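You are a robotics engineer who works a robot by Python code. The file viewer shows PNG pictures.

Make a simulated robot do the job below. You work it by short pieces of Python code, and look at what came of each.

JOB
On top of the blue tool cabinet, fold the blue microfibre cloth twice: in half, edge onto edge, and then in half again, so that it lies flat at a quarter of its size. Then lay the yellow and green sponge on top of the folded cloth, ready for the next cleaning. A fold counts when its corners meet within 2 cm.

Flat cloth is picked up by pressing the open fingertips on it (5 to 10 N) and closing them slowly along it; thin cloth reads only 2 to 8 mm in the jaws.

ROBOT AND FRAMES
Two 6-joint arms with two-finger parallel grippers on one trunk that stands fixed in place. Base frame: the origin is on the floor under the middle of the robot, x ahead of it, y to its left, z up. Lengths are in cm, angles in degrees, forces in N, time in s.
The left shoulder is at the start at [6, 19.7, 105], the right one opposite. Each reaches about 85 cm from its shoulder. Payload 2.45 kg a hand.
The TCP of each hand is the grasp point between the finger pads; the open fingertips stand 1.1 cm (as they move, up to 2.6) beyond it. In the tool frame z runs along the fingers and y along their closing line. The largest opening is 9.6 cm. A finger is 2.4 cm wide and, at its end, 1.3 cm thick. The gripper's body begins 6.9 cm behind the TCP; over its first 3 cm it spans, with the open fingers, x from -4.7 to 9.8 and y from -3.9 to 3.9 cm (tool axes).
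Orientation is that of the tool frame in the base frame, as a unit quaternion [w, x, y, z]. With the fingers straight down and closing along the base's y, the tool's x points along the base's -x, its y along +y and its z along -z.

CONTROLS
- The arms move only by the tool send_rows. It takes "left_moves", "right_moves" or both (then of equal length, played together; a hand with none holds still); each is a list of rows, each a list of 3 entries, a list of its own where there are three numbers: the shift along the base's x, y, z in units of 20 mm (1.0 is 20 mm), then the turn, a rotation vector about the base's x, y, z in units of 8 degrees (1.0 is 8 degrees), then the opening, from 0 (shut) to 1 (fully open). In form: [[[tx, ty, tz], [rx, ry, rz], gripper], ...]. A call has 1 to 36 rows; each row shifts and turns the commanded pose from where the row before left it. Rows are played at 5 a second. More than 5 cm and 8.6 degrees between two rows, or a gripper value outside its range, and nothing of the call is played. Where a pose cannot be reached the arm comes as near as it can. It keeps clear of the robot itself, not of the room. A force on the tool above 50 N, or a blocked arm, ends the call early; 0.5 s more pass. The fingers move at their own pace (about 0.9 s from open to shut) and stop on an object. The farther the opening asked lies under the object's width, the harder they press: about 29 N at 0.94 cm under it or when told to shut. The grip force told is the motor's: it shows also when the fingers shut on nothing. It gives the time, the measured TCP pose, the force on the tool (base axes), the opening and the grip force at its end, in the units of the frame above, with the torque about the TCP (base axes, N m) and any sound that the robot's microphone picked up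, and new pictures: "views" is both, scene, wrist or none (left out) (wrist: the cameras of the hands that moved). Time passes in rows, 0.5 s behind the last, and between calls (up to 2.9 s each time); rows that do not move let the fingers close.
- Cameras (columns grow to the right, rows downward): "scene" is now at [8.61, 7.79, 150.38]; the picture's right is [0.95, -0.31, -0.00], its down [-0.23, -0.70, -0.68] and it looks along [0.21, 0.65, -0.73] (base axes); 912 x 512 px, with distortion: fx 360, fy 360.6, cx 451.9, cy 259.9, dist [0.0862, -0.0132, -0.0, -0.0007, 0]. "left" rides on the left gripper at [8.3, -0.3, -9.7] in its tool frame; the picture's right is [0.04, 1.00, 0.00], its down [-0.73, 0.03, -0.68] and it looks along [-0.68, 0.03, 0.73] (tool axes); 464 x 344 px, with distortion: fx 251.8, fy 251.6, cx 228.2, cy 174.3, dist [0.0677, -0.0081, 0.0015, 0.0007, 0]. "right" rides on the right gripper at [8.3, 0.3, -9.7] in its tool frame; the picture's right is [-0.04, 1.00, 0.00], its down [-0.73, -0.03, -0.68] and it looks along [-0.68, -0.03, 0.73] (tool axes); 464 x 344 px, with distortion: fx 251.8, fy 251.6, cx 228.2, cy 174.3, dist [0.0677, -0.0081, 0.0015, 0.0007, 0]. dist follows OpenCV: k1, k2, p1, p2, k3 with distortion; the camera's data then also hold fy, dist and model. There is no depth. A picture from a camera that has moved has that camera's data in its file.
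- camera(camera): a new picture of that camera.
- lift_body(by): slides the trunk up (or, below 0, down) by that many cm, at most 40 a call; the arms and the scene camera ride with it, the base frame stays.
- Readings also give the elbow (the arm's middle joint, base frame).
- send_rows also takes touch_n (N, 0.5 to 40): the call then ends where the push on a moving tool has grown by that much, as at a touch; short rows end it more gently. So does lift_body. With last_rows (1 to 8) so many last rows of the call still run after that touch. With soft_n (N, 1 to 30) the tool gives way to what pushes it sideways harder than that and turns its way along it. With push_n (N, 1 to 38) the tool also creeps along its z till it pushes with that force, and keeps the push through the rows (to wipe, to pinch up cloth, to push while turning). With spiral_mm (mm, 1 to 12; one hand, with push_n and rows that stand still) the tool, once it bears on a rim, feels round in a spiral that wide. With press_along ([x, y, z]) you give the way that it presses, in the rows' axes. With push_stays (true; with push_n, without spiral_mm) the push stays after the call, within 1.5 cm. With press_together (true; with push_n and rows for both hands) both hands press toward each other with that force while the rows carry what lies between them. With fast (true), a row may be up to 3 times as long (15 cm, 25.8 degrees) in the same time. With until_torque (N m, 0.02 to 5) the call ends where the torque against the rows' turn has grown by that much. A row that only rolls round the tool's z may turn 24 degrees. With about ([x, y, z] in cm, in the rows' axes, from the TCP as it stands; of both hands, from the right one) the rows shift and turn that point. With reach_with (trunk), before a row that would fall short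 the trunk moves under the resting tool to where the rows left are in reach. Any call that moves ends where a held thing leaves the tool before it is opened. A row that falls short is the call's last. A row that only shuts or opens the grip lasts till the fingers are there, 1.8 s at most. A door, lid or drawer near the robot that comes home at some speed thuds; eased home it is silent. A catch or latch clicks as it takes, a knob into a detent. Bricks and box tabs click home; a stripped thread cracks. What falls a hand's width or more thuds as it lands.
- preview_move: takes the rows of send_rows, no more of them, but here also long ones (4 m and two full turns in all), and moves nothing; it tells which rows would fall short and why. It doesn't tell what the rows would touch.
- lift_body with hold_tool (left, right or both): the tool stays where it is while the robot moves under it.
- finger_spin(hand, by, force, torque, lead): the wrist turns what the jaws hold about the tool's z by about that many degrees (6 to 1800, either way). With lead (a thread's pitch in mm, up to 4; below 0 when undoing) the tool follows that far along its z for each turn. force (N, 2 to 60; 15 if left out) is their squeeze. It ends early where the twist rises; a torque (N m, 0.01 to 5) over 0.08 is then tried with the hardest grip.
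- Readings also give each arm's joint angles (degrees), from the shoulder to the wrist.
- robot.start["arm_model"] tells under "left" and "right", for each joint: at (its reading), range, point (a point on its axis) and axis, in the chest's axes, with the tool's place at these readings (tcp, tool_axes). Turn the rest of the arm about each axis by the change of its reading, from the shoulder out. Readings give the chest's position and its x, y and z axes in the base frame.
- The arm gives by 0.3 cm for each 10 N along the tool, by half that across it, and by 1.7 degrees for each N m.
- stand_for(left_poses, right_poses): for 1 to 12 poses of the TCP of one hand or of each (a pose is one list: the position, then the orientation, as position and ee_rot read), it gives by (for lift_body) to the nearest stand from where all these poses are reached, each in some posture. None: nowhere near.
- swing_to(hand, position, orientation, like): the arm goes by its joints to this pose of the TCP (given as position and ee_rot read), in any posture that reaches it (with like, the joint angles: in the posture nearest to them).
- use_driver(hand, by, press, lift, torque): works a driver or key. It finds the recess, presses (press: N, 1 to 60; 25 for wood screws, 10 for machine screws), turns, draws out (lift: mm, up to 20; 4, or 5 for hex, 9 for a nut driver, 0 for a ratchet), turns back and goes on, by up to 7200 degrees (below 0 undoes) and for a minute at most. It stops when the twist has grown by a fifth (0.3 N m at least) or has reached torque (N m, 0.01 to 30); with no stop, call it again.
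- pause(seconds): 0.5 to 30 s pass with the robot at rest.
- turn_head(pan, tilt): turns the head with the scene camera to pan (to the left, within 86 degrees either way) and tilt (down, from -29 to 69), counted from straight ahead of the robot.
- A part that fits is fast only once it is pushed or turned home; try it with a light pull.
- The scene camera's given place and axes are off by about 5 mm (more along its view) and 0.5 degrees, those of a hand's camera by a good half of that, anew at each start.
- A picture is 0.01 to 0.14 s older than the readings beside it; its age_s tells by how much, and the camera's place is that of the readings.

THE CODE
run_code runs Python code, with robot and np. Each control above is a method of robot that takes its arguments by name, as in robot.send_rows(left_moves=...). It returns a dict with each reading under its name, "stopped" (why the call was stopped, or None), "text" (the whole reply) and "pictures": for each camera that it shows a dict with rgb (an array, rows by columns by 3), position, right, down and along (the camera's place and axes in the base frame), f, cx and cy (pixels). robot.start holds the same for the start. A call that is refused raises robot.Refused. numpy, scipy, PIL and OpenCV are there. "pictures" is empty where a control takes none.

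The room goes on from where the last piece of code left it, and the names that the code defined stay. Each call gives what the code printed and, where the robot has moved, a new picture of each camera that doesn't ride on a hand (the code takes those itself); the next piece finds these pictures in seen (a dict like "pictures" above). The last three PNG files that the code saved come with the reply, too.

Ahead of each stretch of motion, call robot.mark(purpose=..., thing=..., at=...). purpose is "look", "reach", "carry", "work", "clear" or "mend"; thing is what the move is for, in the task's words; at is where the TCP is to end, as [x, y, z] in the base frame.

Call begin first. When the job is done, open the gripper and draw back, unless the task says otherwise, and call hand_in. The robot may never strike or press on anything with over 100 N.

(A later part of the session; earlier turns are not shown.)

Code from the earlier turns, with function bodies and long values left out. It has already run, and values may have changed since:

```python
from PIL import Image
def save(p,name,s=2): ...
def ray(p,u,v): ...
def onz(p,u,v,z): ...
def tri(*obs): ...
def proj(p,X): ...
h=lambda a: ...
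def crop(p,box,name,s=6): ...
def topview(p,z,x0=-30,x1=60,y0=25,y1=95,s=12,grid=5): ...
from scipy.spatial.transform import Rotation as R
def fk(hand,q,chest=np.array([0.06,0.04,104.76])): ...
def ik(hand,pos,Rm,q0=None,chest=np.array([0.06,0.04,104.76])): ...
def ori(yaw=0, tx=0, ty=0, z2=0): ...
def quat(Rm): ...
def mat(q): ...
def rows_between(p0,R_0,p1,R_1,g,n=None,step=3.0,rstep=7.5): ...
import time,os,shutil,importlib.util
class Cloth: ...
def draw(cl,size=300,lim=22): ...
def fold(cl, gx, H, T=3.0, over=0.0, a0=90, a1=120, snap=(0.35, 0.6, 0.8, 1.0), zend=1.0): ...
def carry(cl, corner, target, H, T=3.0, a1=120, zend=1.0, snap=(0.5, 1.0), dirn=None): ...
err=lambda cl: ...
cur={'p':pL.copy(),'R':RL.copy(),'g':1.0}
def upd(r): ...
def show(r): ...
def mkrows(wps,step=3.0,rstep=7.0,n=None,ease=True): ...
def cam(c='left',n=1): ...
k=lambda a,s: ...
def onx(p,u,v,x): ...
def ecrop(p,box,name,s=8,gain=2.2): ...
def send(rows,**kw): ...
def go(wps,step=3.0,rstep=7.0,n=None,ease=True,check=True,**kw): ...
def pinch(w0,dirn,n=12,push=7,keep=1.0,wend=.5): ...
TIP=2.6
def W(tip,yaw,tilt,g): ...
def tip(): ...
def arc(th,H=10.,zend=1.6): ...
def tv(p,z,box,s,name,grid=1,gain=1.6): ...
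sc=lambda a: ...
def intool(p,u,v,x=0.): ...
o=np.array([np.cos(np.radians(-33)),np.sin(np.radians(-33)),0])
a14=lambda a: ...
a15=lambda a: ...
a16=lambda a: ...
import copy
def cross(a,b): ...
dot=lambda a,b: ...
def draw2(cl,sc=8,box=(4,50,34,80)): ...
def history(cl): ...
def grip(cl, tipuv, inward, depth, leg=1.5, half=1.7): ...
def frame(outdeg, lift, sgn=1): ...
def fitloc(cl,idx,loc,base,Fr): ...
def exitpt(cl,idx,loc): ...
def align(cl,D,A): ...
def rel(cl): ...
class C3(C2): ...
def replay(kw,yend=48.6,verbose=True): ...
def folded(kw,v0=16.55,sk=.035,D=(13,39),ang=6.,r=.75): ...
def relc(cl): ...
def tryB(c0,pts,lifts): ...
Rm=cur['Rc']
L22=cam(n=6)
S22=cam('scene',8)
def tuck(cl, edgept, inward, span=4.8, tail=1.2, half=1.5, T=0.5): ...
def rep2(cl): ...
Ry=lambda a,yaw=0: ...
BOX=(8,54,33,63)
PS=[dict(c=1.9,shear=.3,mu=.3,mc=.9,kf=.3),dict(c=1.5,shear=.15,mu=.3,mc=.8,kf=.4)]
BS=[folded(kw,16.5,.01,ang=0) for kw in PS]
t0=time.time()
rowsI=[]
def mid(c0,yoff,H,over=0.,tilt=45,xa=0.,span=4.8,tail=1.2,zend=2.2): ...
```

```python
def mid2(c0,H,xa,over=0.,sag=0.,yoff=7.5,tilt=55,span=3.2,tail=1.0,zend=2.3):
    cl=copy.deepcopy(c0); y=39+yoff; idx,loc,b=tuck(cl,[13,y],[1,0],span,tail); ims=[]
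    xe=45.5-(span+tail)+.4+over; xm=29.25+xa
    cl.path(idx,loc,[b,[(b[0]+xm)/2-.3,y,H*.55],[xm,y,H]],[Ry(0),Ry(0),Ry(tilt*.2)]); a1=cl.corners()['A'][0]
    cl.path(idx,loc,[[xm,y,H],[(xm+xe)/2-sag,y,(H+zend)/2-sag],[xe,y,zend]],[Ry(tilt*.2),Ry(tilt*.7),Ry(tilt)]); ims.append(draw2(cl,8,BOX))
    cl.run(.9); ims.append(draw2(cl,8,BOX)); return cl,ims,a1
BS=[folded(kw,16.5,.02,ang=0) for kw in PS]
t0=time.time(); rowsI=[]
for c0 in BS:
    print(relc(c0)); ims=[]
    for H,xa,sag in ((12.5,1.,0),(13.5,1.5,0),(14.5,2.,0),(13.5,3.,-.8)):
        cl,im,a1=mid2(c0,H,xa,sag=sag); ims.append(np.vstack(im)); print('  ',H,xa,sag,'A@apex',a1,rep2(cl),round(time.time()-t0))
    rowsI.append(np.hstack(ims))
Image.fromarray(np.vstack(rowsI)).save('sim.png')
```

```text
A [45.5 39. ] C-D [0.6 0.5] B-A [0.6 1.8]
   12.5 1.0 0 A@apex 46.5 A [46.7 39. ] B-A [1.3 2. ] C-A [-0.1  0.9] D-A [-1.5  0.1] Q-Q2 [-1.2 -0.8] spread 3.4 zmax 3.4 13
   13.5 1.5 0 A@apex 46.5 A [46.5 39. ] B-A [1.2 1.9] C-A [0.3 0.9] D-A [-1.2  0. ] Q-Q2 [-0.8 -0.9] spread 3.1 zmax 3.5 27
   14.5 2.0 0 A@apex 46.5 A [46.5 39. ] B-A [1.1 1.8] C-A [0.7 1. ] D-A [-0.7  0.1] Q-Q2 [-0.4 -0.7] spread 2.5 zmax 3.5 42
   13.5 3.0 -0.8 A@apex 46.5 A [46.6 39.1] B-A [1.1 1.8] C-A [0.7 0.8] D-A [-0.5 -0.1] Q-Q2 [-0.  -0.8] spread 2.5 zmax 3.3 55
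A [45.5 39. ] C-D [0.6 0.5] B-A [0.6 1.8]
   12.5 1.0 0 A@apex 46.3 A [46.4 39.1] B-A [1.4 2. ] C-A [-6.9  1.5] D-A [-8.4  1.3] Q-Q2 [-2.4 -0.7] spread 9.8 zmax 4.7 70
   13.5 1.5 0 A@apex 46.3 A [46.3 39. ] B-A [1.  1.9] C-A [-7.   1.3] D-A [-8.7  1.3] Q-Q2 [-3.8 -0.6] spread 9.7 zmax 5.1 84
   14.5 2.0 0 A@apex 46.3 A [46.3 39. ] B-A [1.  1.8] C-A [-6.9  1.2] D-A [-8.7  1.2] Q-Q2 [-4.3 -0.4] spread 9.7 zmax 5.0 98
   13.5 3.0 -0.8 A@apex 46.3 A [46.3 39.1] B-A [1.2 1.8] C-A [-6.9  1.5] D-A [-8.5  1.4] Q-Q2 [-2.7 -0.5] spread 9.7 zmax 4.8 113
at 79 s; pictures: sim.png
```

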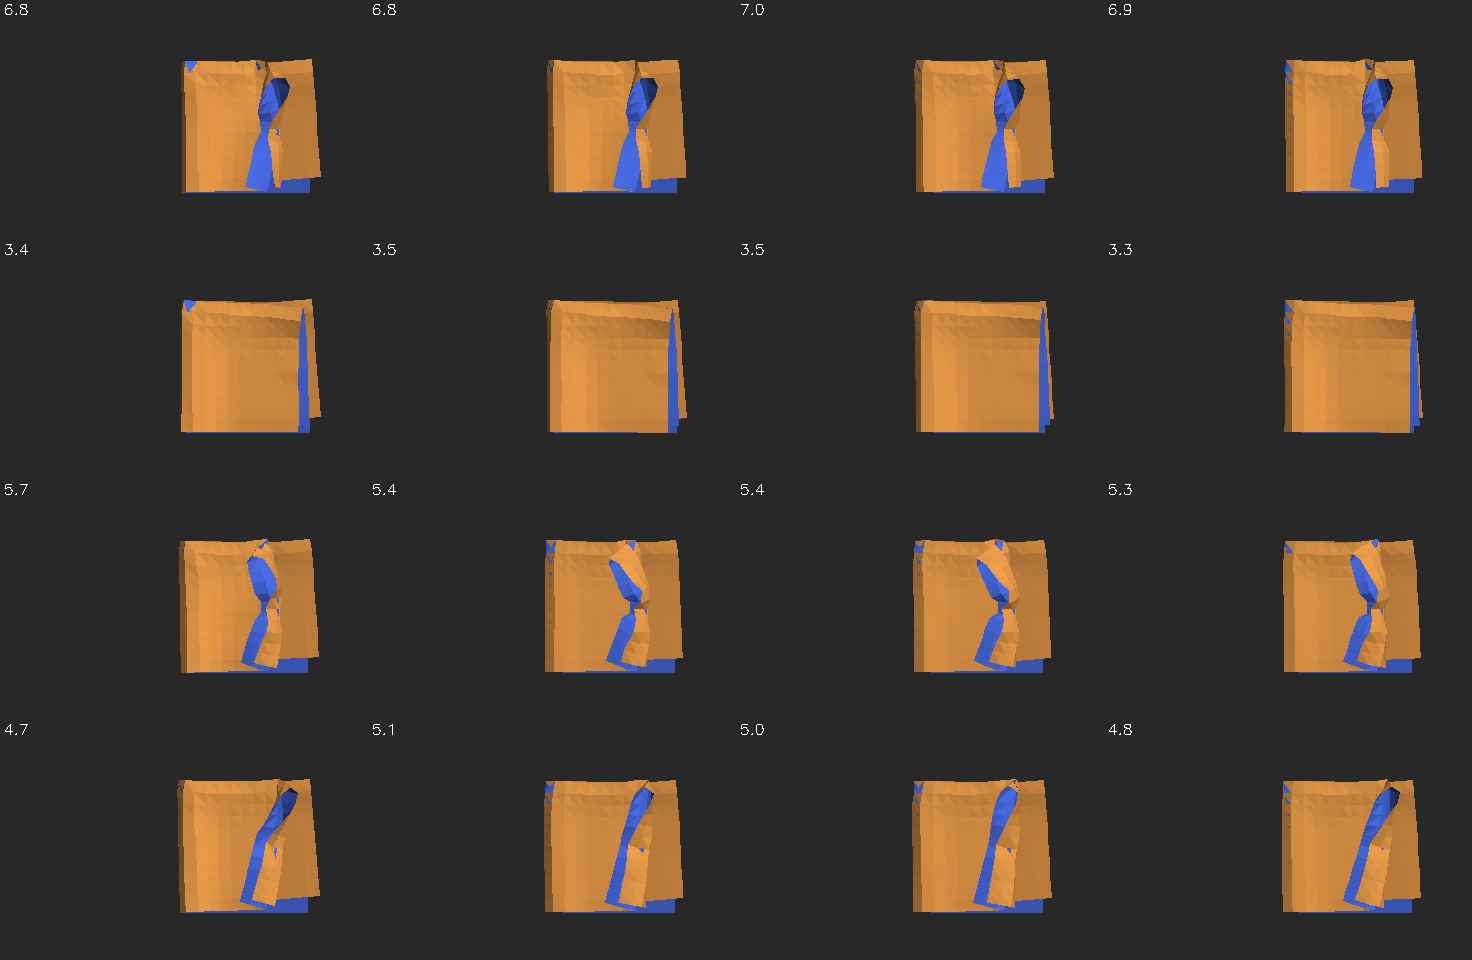

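```python
for t in (45,50,55):
    w_=W([41.8,46,98.8],87,t,0); print(t,ik('left',w_[0],w_[1],q0=cur['r']['left_joint angles']))
robot.mark(purpose='reach',thing='middle of the left edge of the half-folded blue microfibre cloth',at=[15.2,47.2,99.3])
w0=3.3
r=go([W([24,45,105],84,3,w0/9.6)],step=3)
L23=cam(n=6); save(L23,'l.png',3); tv(L23,96.5,(8,48,35,62),34,'t2.png',gain=1.8)
S23=cam('scene',8); tv(S23,96.3,(5,48,34,66),28,'t1.png',grid=2)
```

```text
45 (array([ 20.24,  46.96,   0.  ,  51.87, -35.09, 115.  ,  68.9 ]), np.float64(1.0363818045920254))
50 (array([ 19.86,  47.37,   0.  ,  53.86, -36.74, 115.  ,  69.55]), np.float64(2.2927029892058397))
55 (array([ 19.55,  47.82,   0.  ,  55.8 , -38.36, 115.  ,  70.07]), np.float64(3.5479927193948315))
t 81.4 stopped None pos [23.89, 44.54, 107.53] F [-0.5, -0.5, 0.1] T [-0.01, 0.05, 0.03] w 3.34 gf 0.1 q [38.2, -13.9, 0.0, 114.2, -18.7, 70.1, 51.5] chest [0.07, -0.03, 104.91]
   left joints allow a turn about the tool's z of: [220.0, -120.0]
   cmd [ 24.14  44.99 107.6 ] rot err 0.33
at 81 s; pictures: scene, l.png, t2.png, t1.png
```

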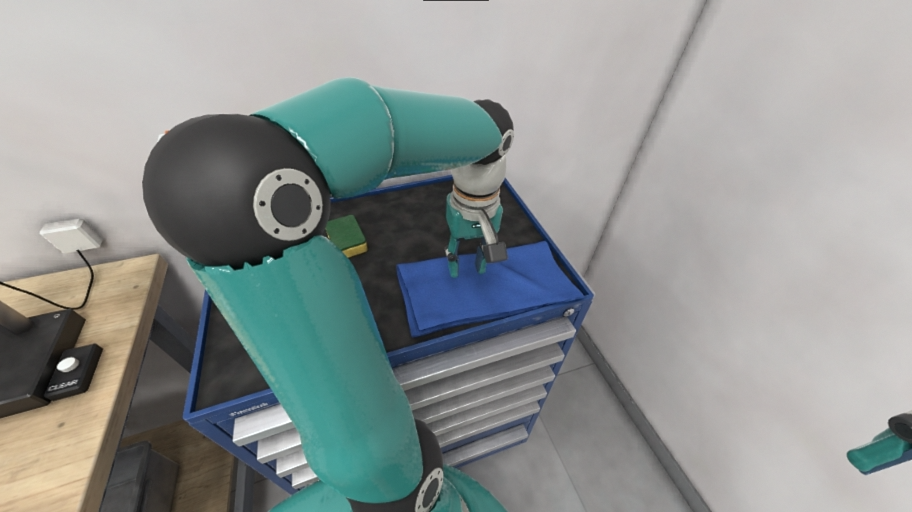

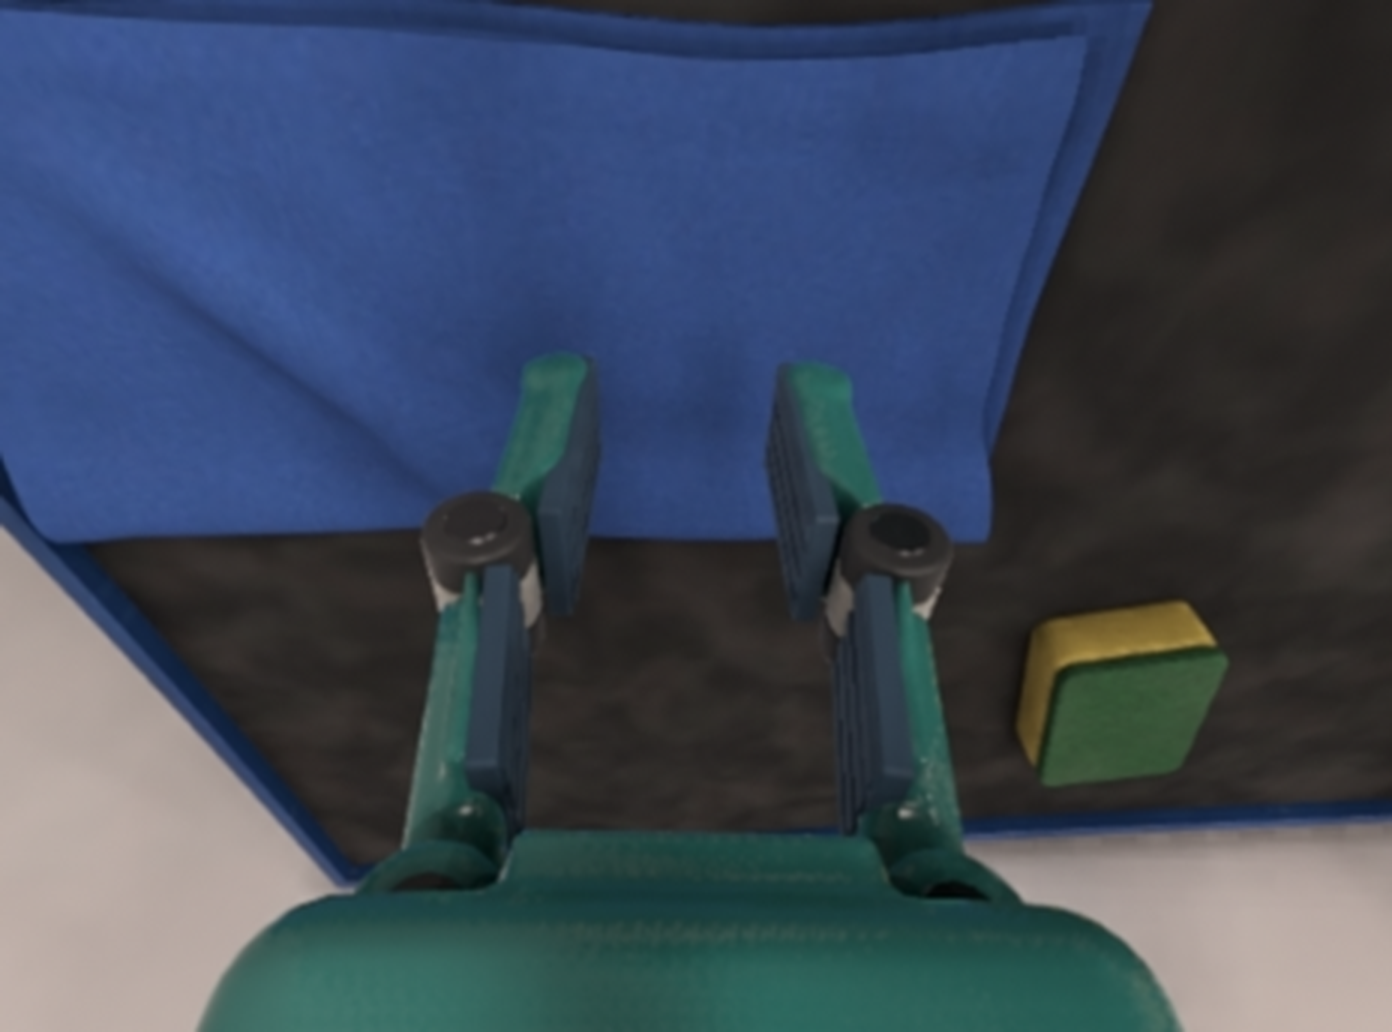

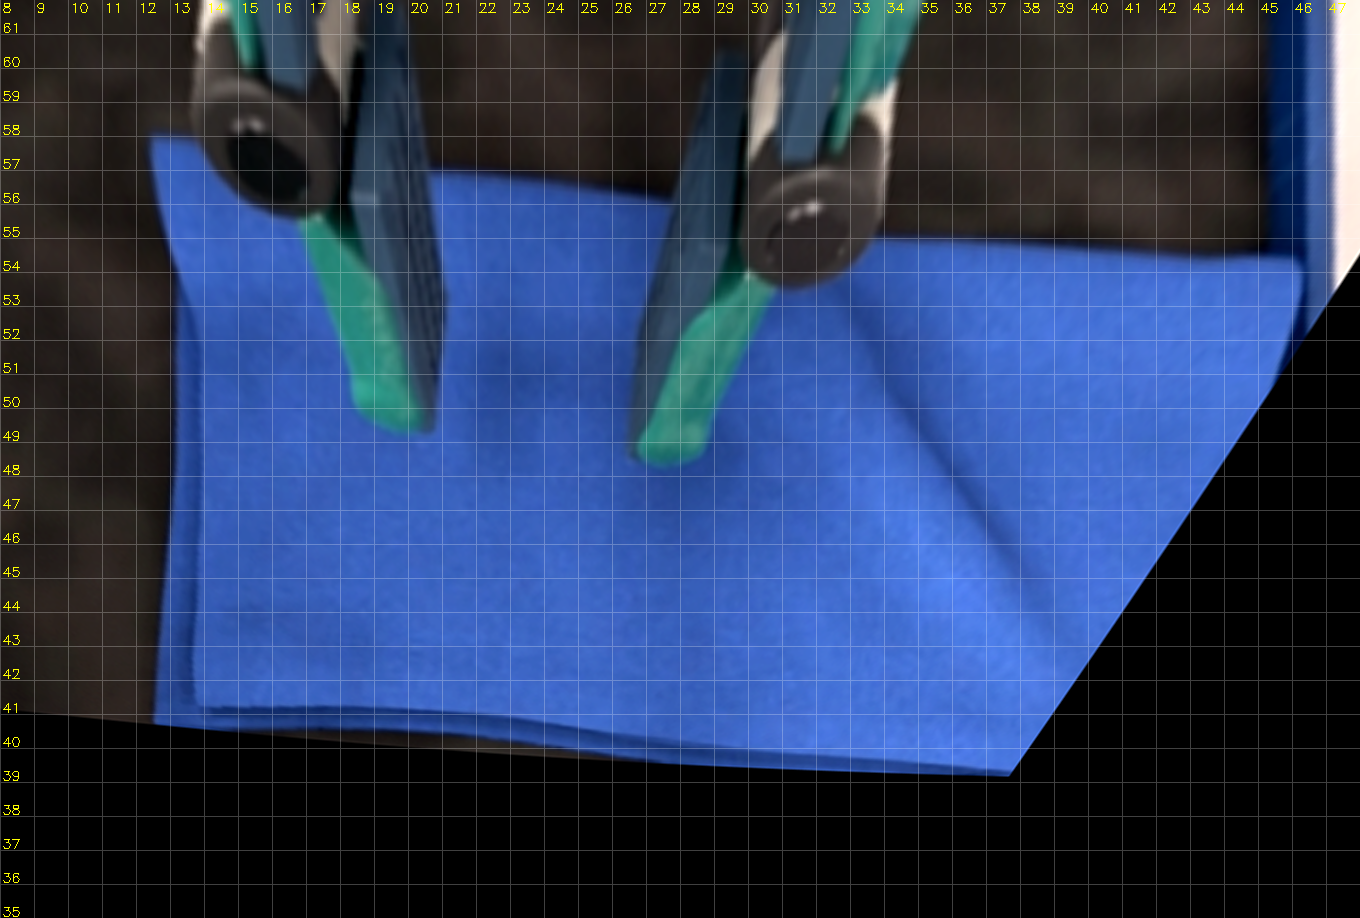

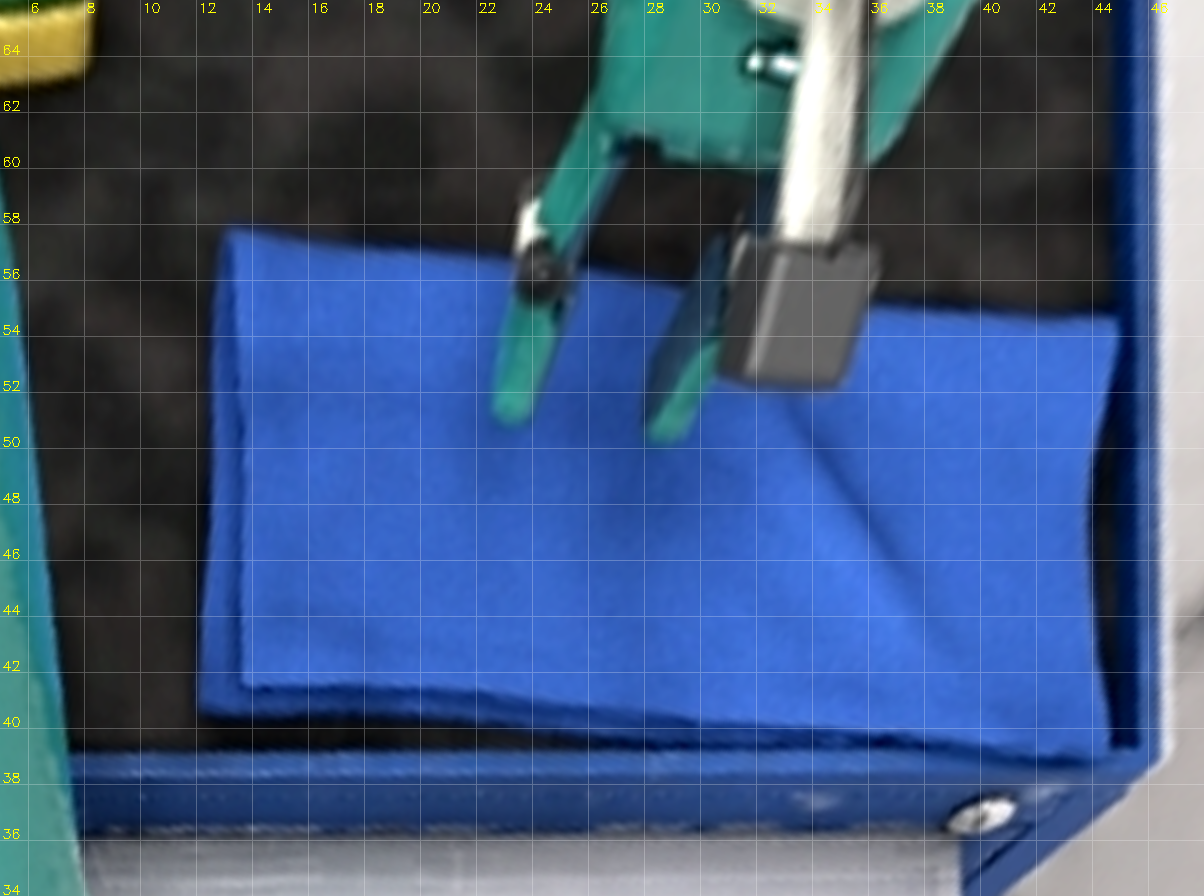

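```python
r=go([W([17.2,47.2,101.5],86.4,-2,w0/9.6),W([15.45,47.7,98.2],86.4,-4,w0/9.6)],step=2.5)
L24=cam(n=6); save(L24,'l.png',3); tv(L24,96.3,(8,26,38,56),54,'t2.png',gain=1.8); print(tip())
```

```text
t 83.4 stopped None pos [15.09, 47.47, 100.5] F [-0.2, 0.3, -0.7] T [0.02, 0.01, 0.01] w 3.34 gf 0.1 q [69.5, -17.1, 0.0, 127.9, -3.9, 49.1, 18.5] chest [0.07, -0.03, 104.91]
   left joints allow a turn about the tool's z of: [190.0, -150.0]
   cmd [ 15.27  47.71 100.79] rot err 0.31
[15.27 47.46 97.91]
at 83 s; pictures: scene, l.png, t2.png
```

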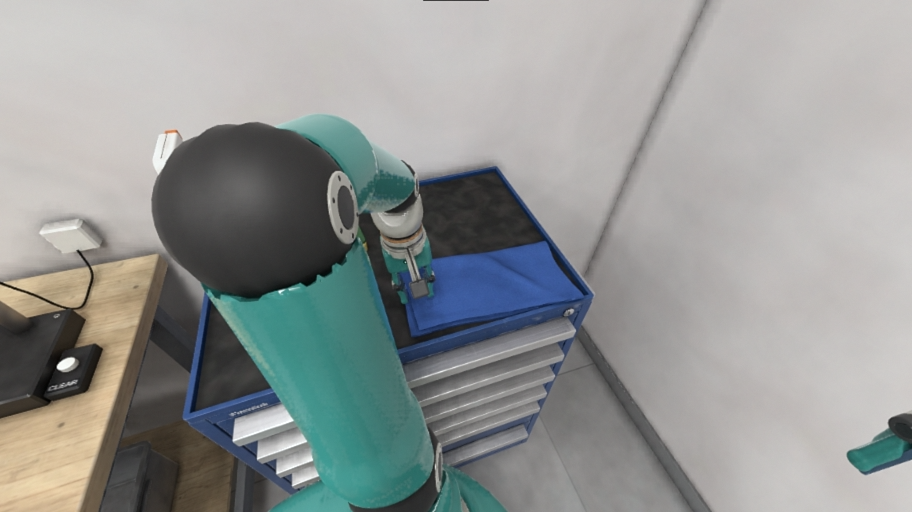

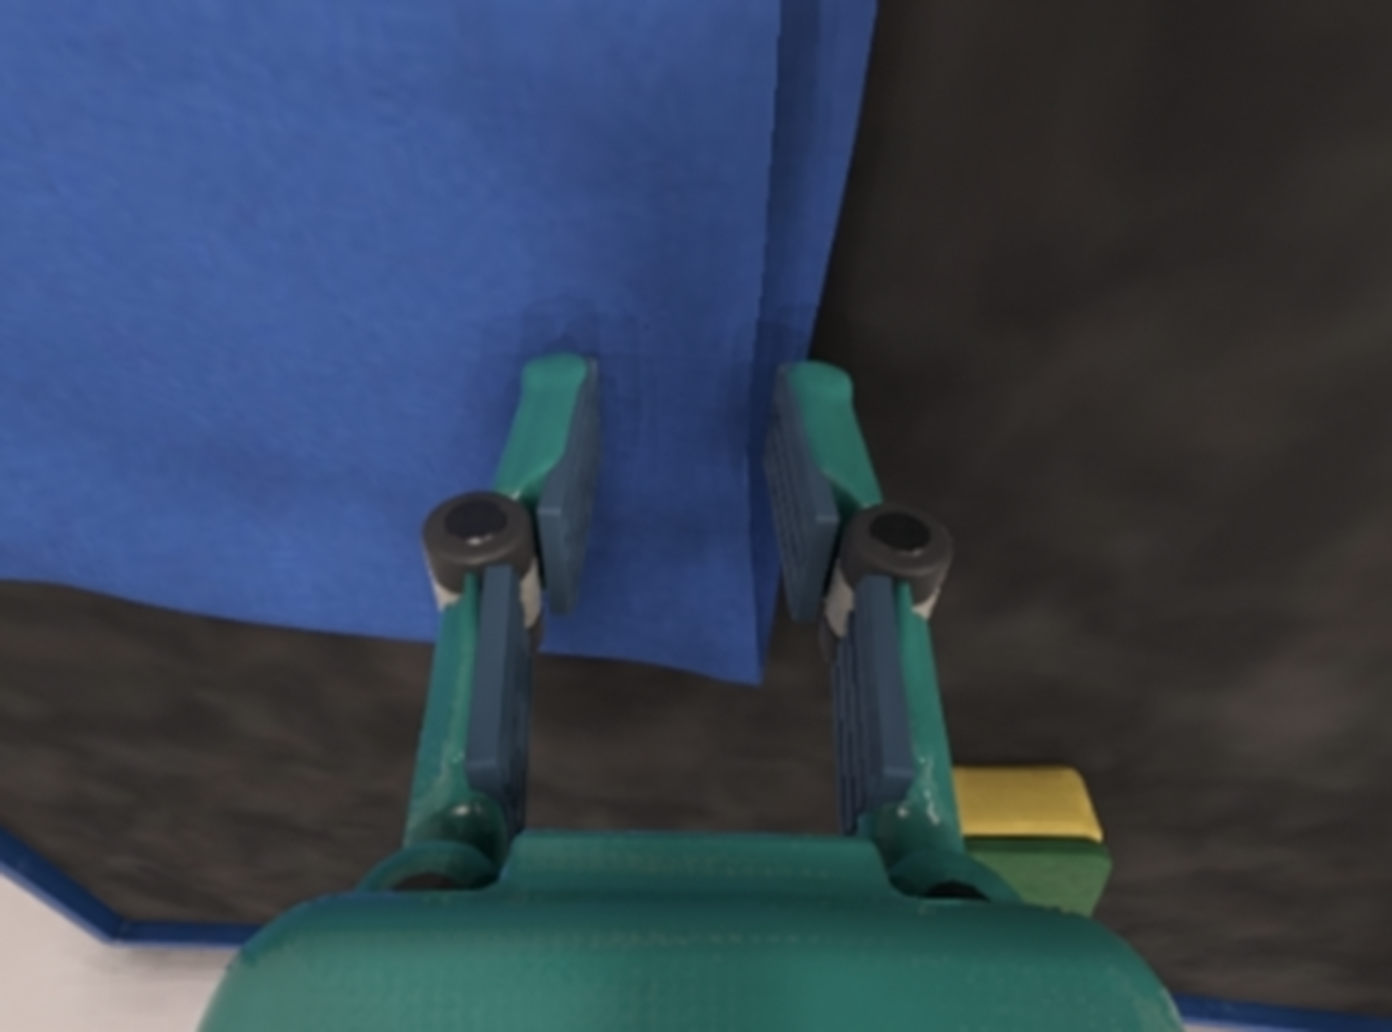

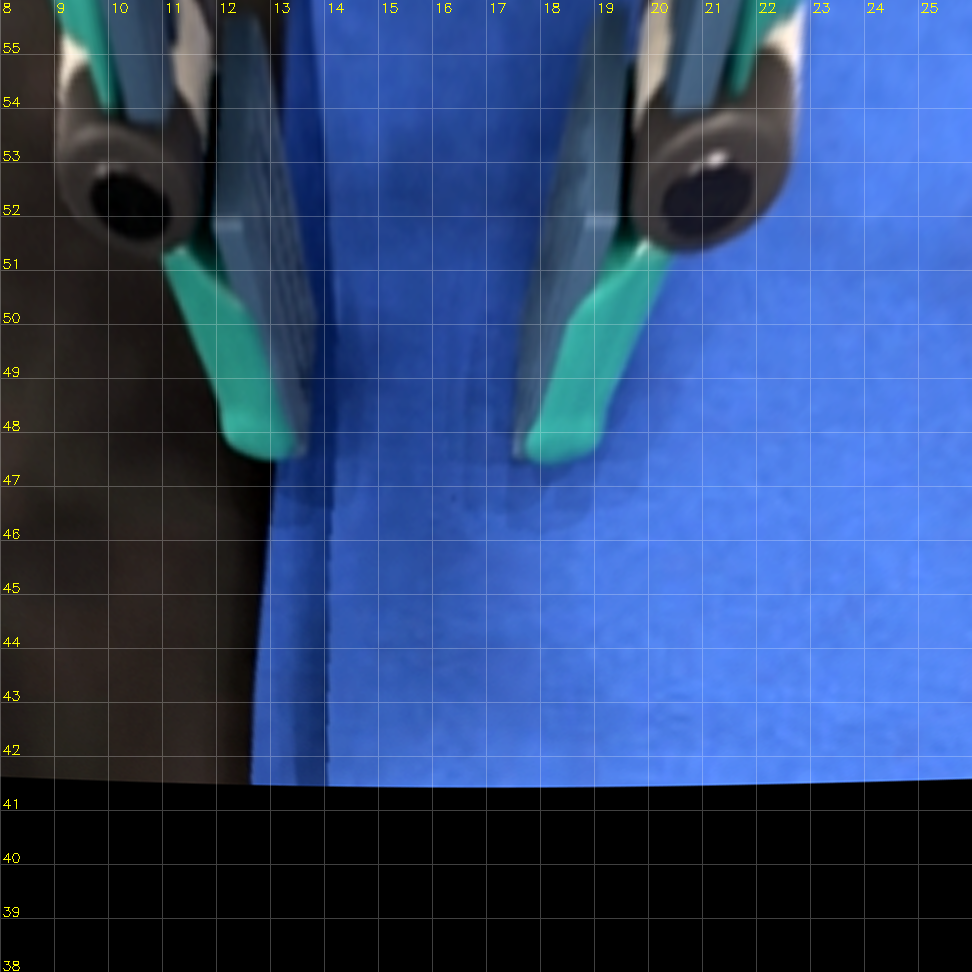

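```python
r=go([(cur['cmd']+[.2,0,-.4],cur['Rc'],w0/9.6)],n=1,ease=False,check=False)
r=go([(cur['cmd']+[.05,0,-1.5],cur['Rc'],w0/9.6)],n=4,ease=False,touch_n=3,check=False); tp0=tip(); print(tp0)
e2=np.array([np.cos(np.radians(-3.6)),np.sin(np.radians(-3.6)),0])
r=pinch(w0,e2,n=8,push=8,wend=.8); print(tip())
L25=cam(n=6); save(L25,'l.png',3); ecrop(L25,(160,40,300,200),'c1.png',7)
S25=cam('scene',6); ecrop(S25,(370,230,600,345),'c2.png',6)
```

```text
t 84.0 stopped None pos [15.36, 47.53, 100.12] F [-0.3, 0.2, 0.8] T [0.02, 0.03, 0.04] w 3.34 gf 0.1 q [68.7, -16.6, 0.0, 128.3, -4.4, 48.4, 19.5] chest [0.07, -0.02, 104.91]
   left joints allow a turn about the tool's z of: [190.0, -150.0]
   cmd [ 15.47  47.71 100.39] rot err 0.24
t 85.5 stopped stopped in row 4 (left hand): the force on the tool changed by as much as was asked; the commanded pose now lies on the row's line, as far along as the tool got pos [15.34, 47.48, 99.16] F [-0.2, 0.4, 2.2] T [0.02, 0.01, -0.01] w 3.34 gf 0.2 q [69.2, -15.6, 0.0, 129.3, -4.3, 46.3, 19.1] chest [0.05, -0.05, 104.91]
   left joints allow a turn about the tool's z of: [190.0, -150.0]
   stopped in row 4 (left hand): the force on the tool changed by as much as was asked; the commanded pose now lies on the row's line, as far along as the tool got
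   cmd [15.51 47.71 99.17] rot err 0.38
[15.53 47.47 96.57]
t 88.2 stopped None pos [16.7, 47.41, 98.99] F [-0.9, 1.0, 6.9] T [-0.01, -0.01, -0.02] w 0.75 gf 27.2 q [66.1, -14.9, 0.0, 129.2, -6.0, 45.5, 23.3] chest [0.03, -0.06, 104.91]
   left joints allow a turn about the tool's z of: [190.0, -150.0]
   cmd [16.76 47.63 98.78] rot err 0.61
[16.89 47.42 96.4 ]
at 88 s; pictures: scene, l.png, c1.png, c2.png
```

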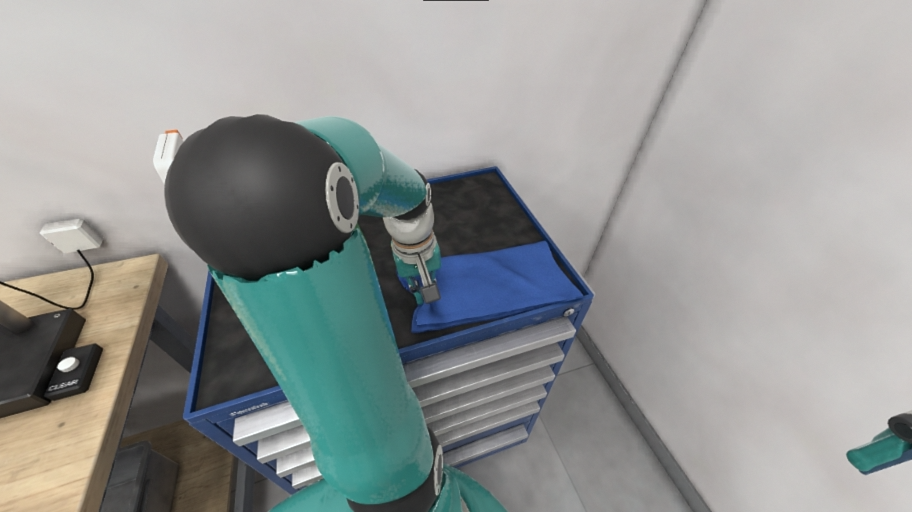

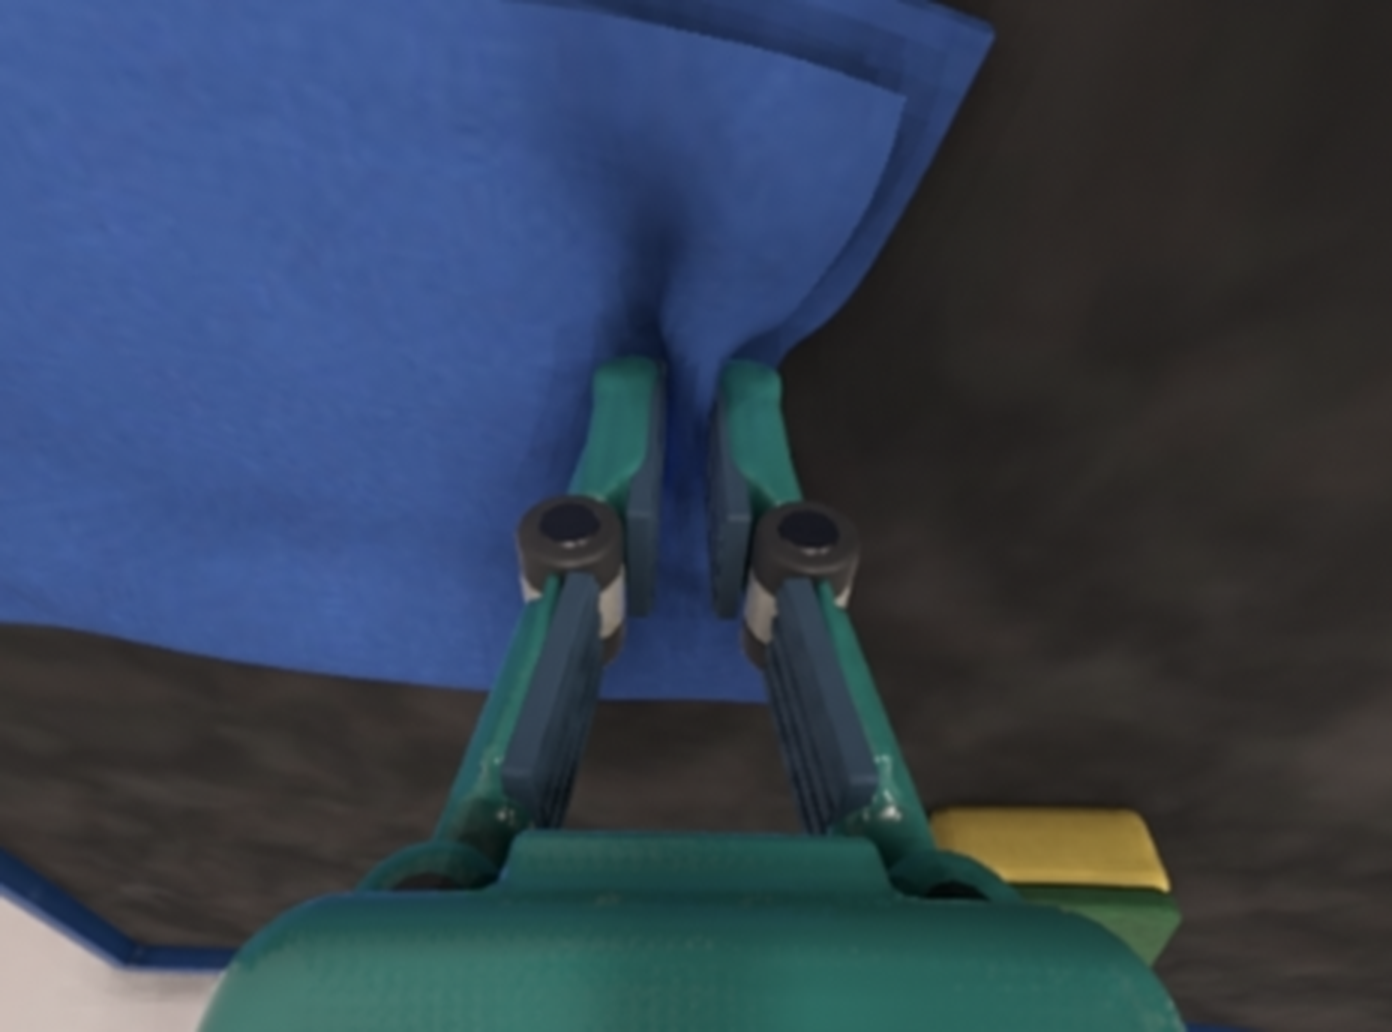

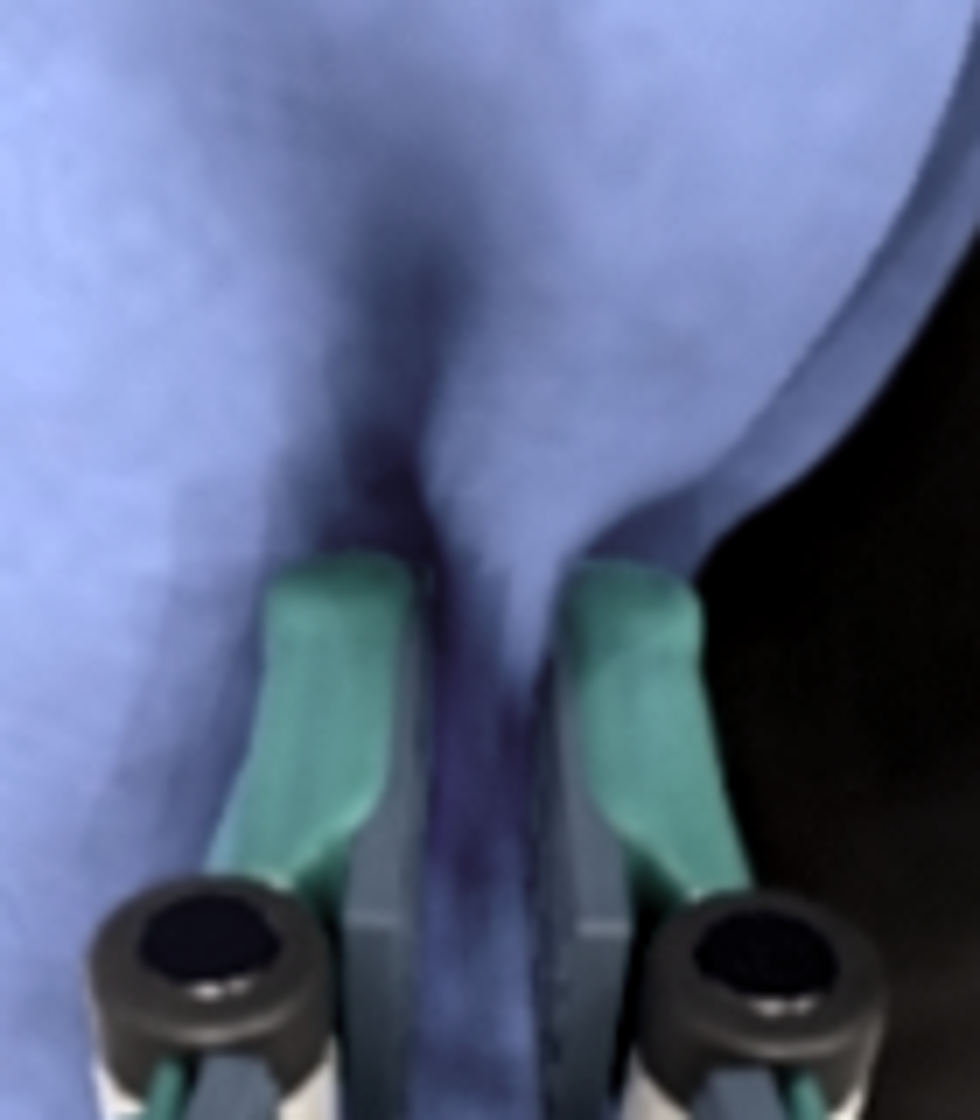

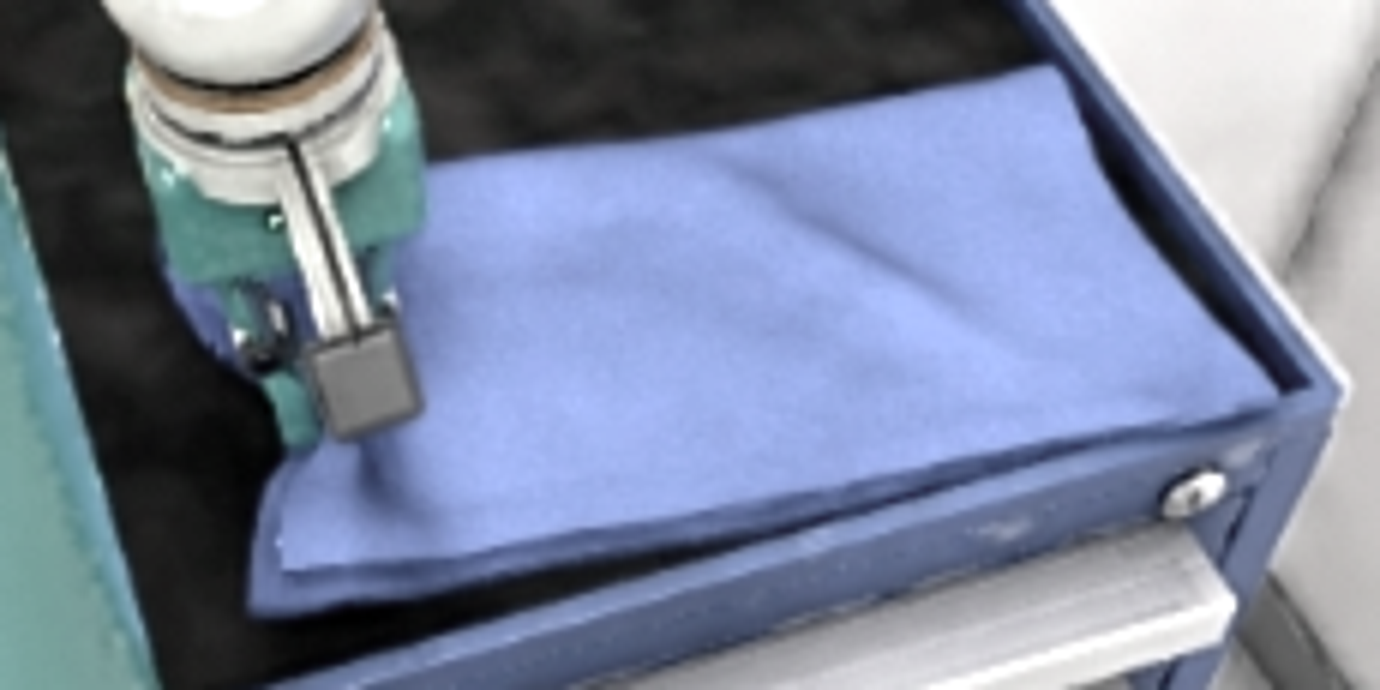

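```python
bias=np.array([-.1,-.2,-.2])
robot.mark(purpose='work',thing='blue microfibre cloth: second fold, left end onto the right end',at=[43,46.1,100.8])
wp=[W(np.array(p)-bias,y_,t,0) for p,y_,t in (([17.6,47.4,100.2],86.4,-2),([22.8,47.2,105.8],87,4),([31.0,46.8,109.8],88,14))]
r=go(wp,step=1.6)
L26=cam(n=6); save(L26,'l.png',3); print(tip())
S26=cam('scene',6); ecrop(S26,(390,190,610,345),'c2.png',6)
```

```text
t 92.2 stopped None pos [31.62, 46.76, 112.48] F [-0.6, -0.3, 0.5] T [-0.01, 0.0, -0.02] w 0.7 gf 25.8 q [26.4, 4.1, 0.0, 86.0, -24.3, 93.4, 63.7] chest [0.12, -0.02, 104.91]
   left joints allow a turn about the tool's z of: [230.0, -100.0]
   cmd [ 31.73  46.98 112.52] rot err 0.38
[ 31.    46.78 109.96]
at 93 s; pictures: scene, l.png, c2.png
```

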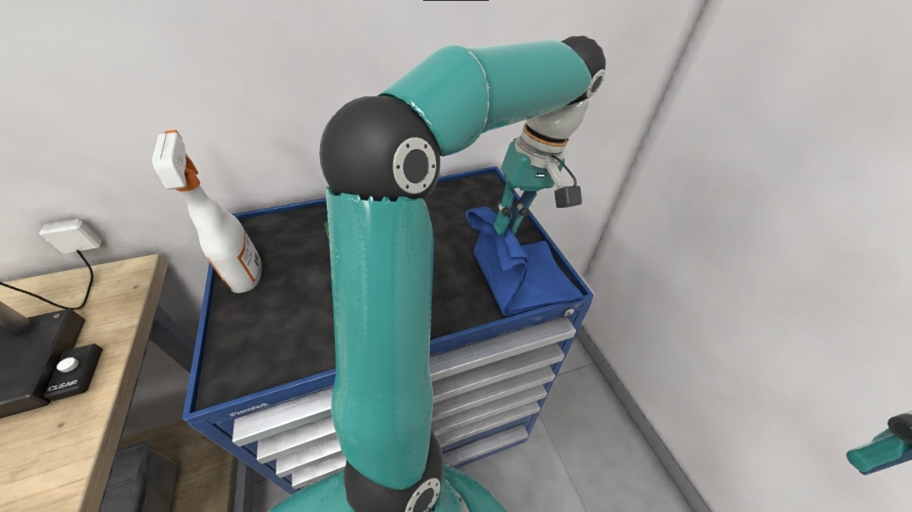

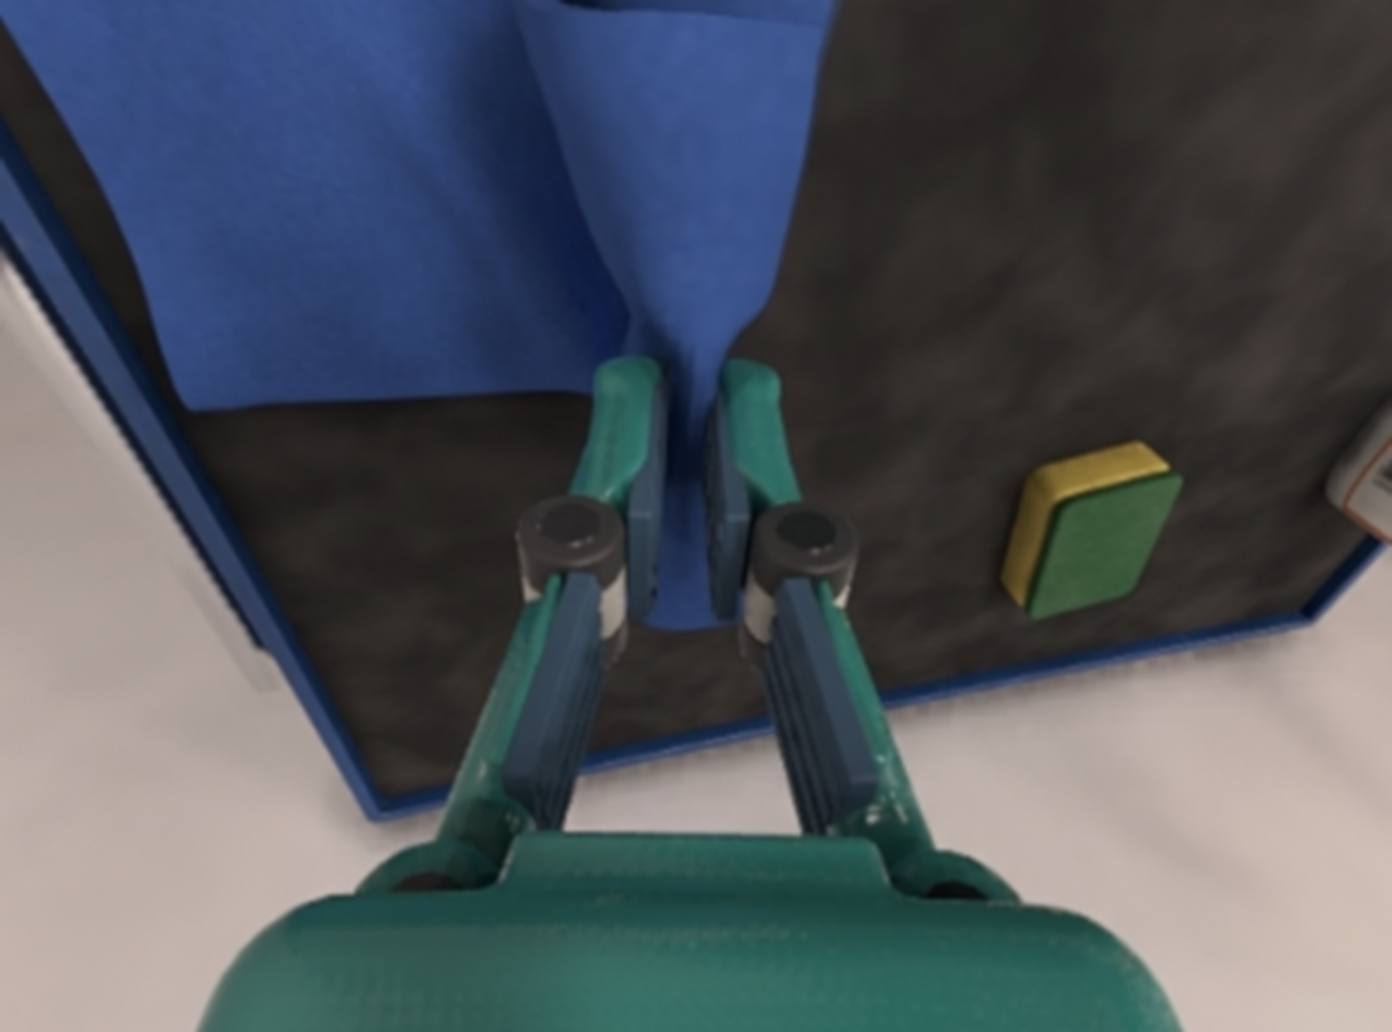

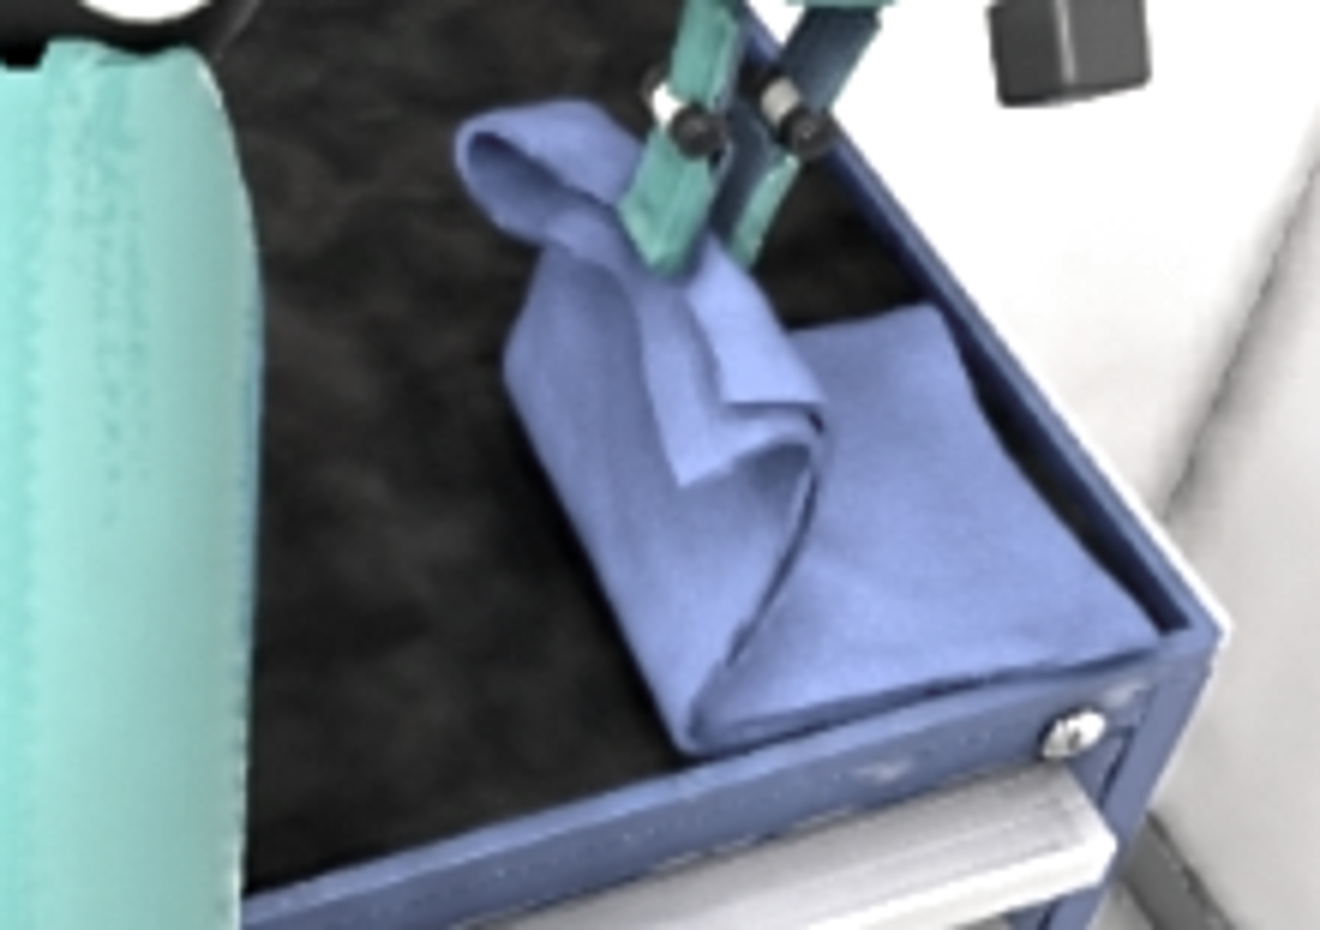

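```python
print('fold near end',onz(S26,390+690/6,190+752/6,96.3),'B',onz(S26,390+1160/6,190+640/6,97.4))
for t in (38,41,44):
    w_=W([41.0,46.2,98.8],89,t,0); print(t,ik('left',w_[0],w_[1],q0=cur['r']['left_joint angles'],chest=np.array([.1,-.03,104.91])))
bias=np.array([0,-.2,-.15])
wp=[W(np.array(p)-bias,y_,t,0) for p,y_,t in (([36.3,46.4,104.8],88.5,28),([40.7,46.1,98.9],89,39))]
r=go(wp,step=1.5)
L27=cam(n=6); save(L27,'l.png',3); print(tip())
S27=cam('scene',6); ecrop(S27,(390,190,610,345),'c2.png',6)
```

```text
fold near end [29.   39.66 96.3 ] B [43.69 38.4  97.4 ]
38 (array([ 21.85,  42.78,   0.  ,  55.79, -31.52, 110.64,  70.62]), np.float64(6.700822721528924e-14))
41 (array([ 21.72,  45.49,   0.  ,  52.21, -32.75, 114.27,  69.81]), np.float64(3.894093667889637e-12))
44 (array([ 21.49,  46.22,   0.  ,  52.42, -33.78, 115.  ,  69.99]), np.float64(0.610327821293954))
t 95.7 stopped None pos [42.4, 45.93, 101.03] F [0.4, 0.0, -0.3] T [0.01, -0.05, -0.04] w 0.69 gf 24.7 q [21.4, 42.4, 0.0, 56.1, -31.9, 111.5, 70.9] chest [0.15, -0.05, 104.81]
   left joints allow a turn about the tool's z of: [240.0, -100.0]
   cmd [ 42.34  46.27 101.07] rot err 0.26
[40.77 45.97 99.01]
at 96 s; pictures: scene, l.png, c2.png
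```

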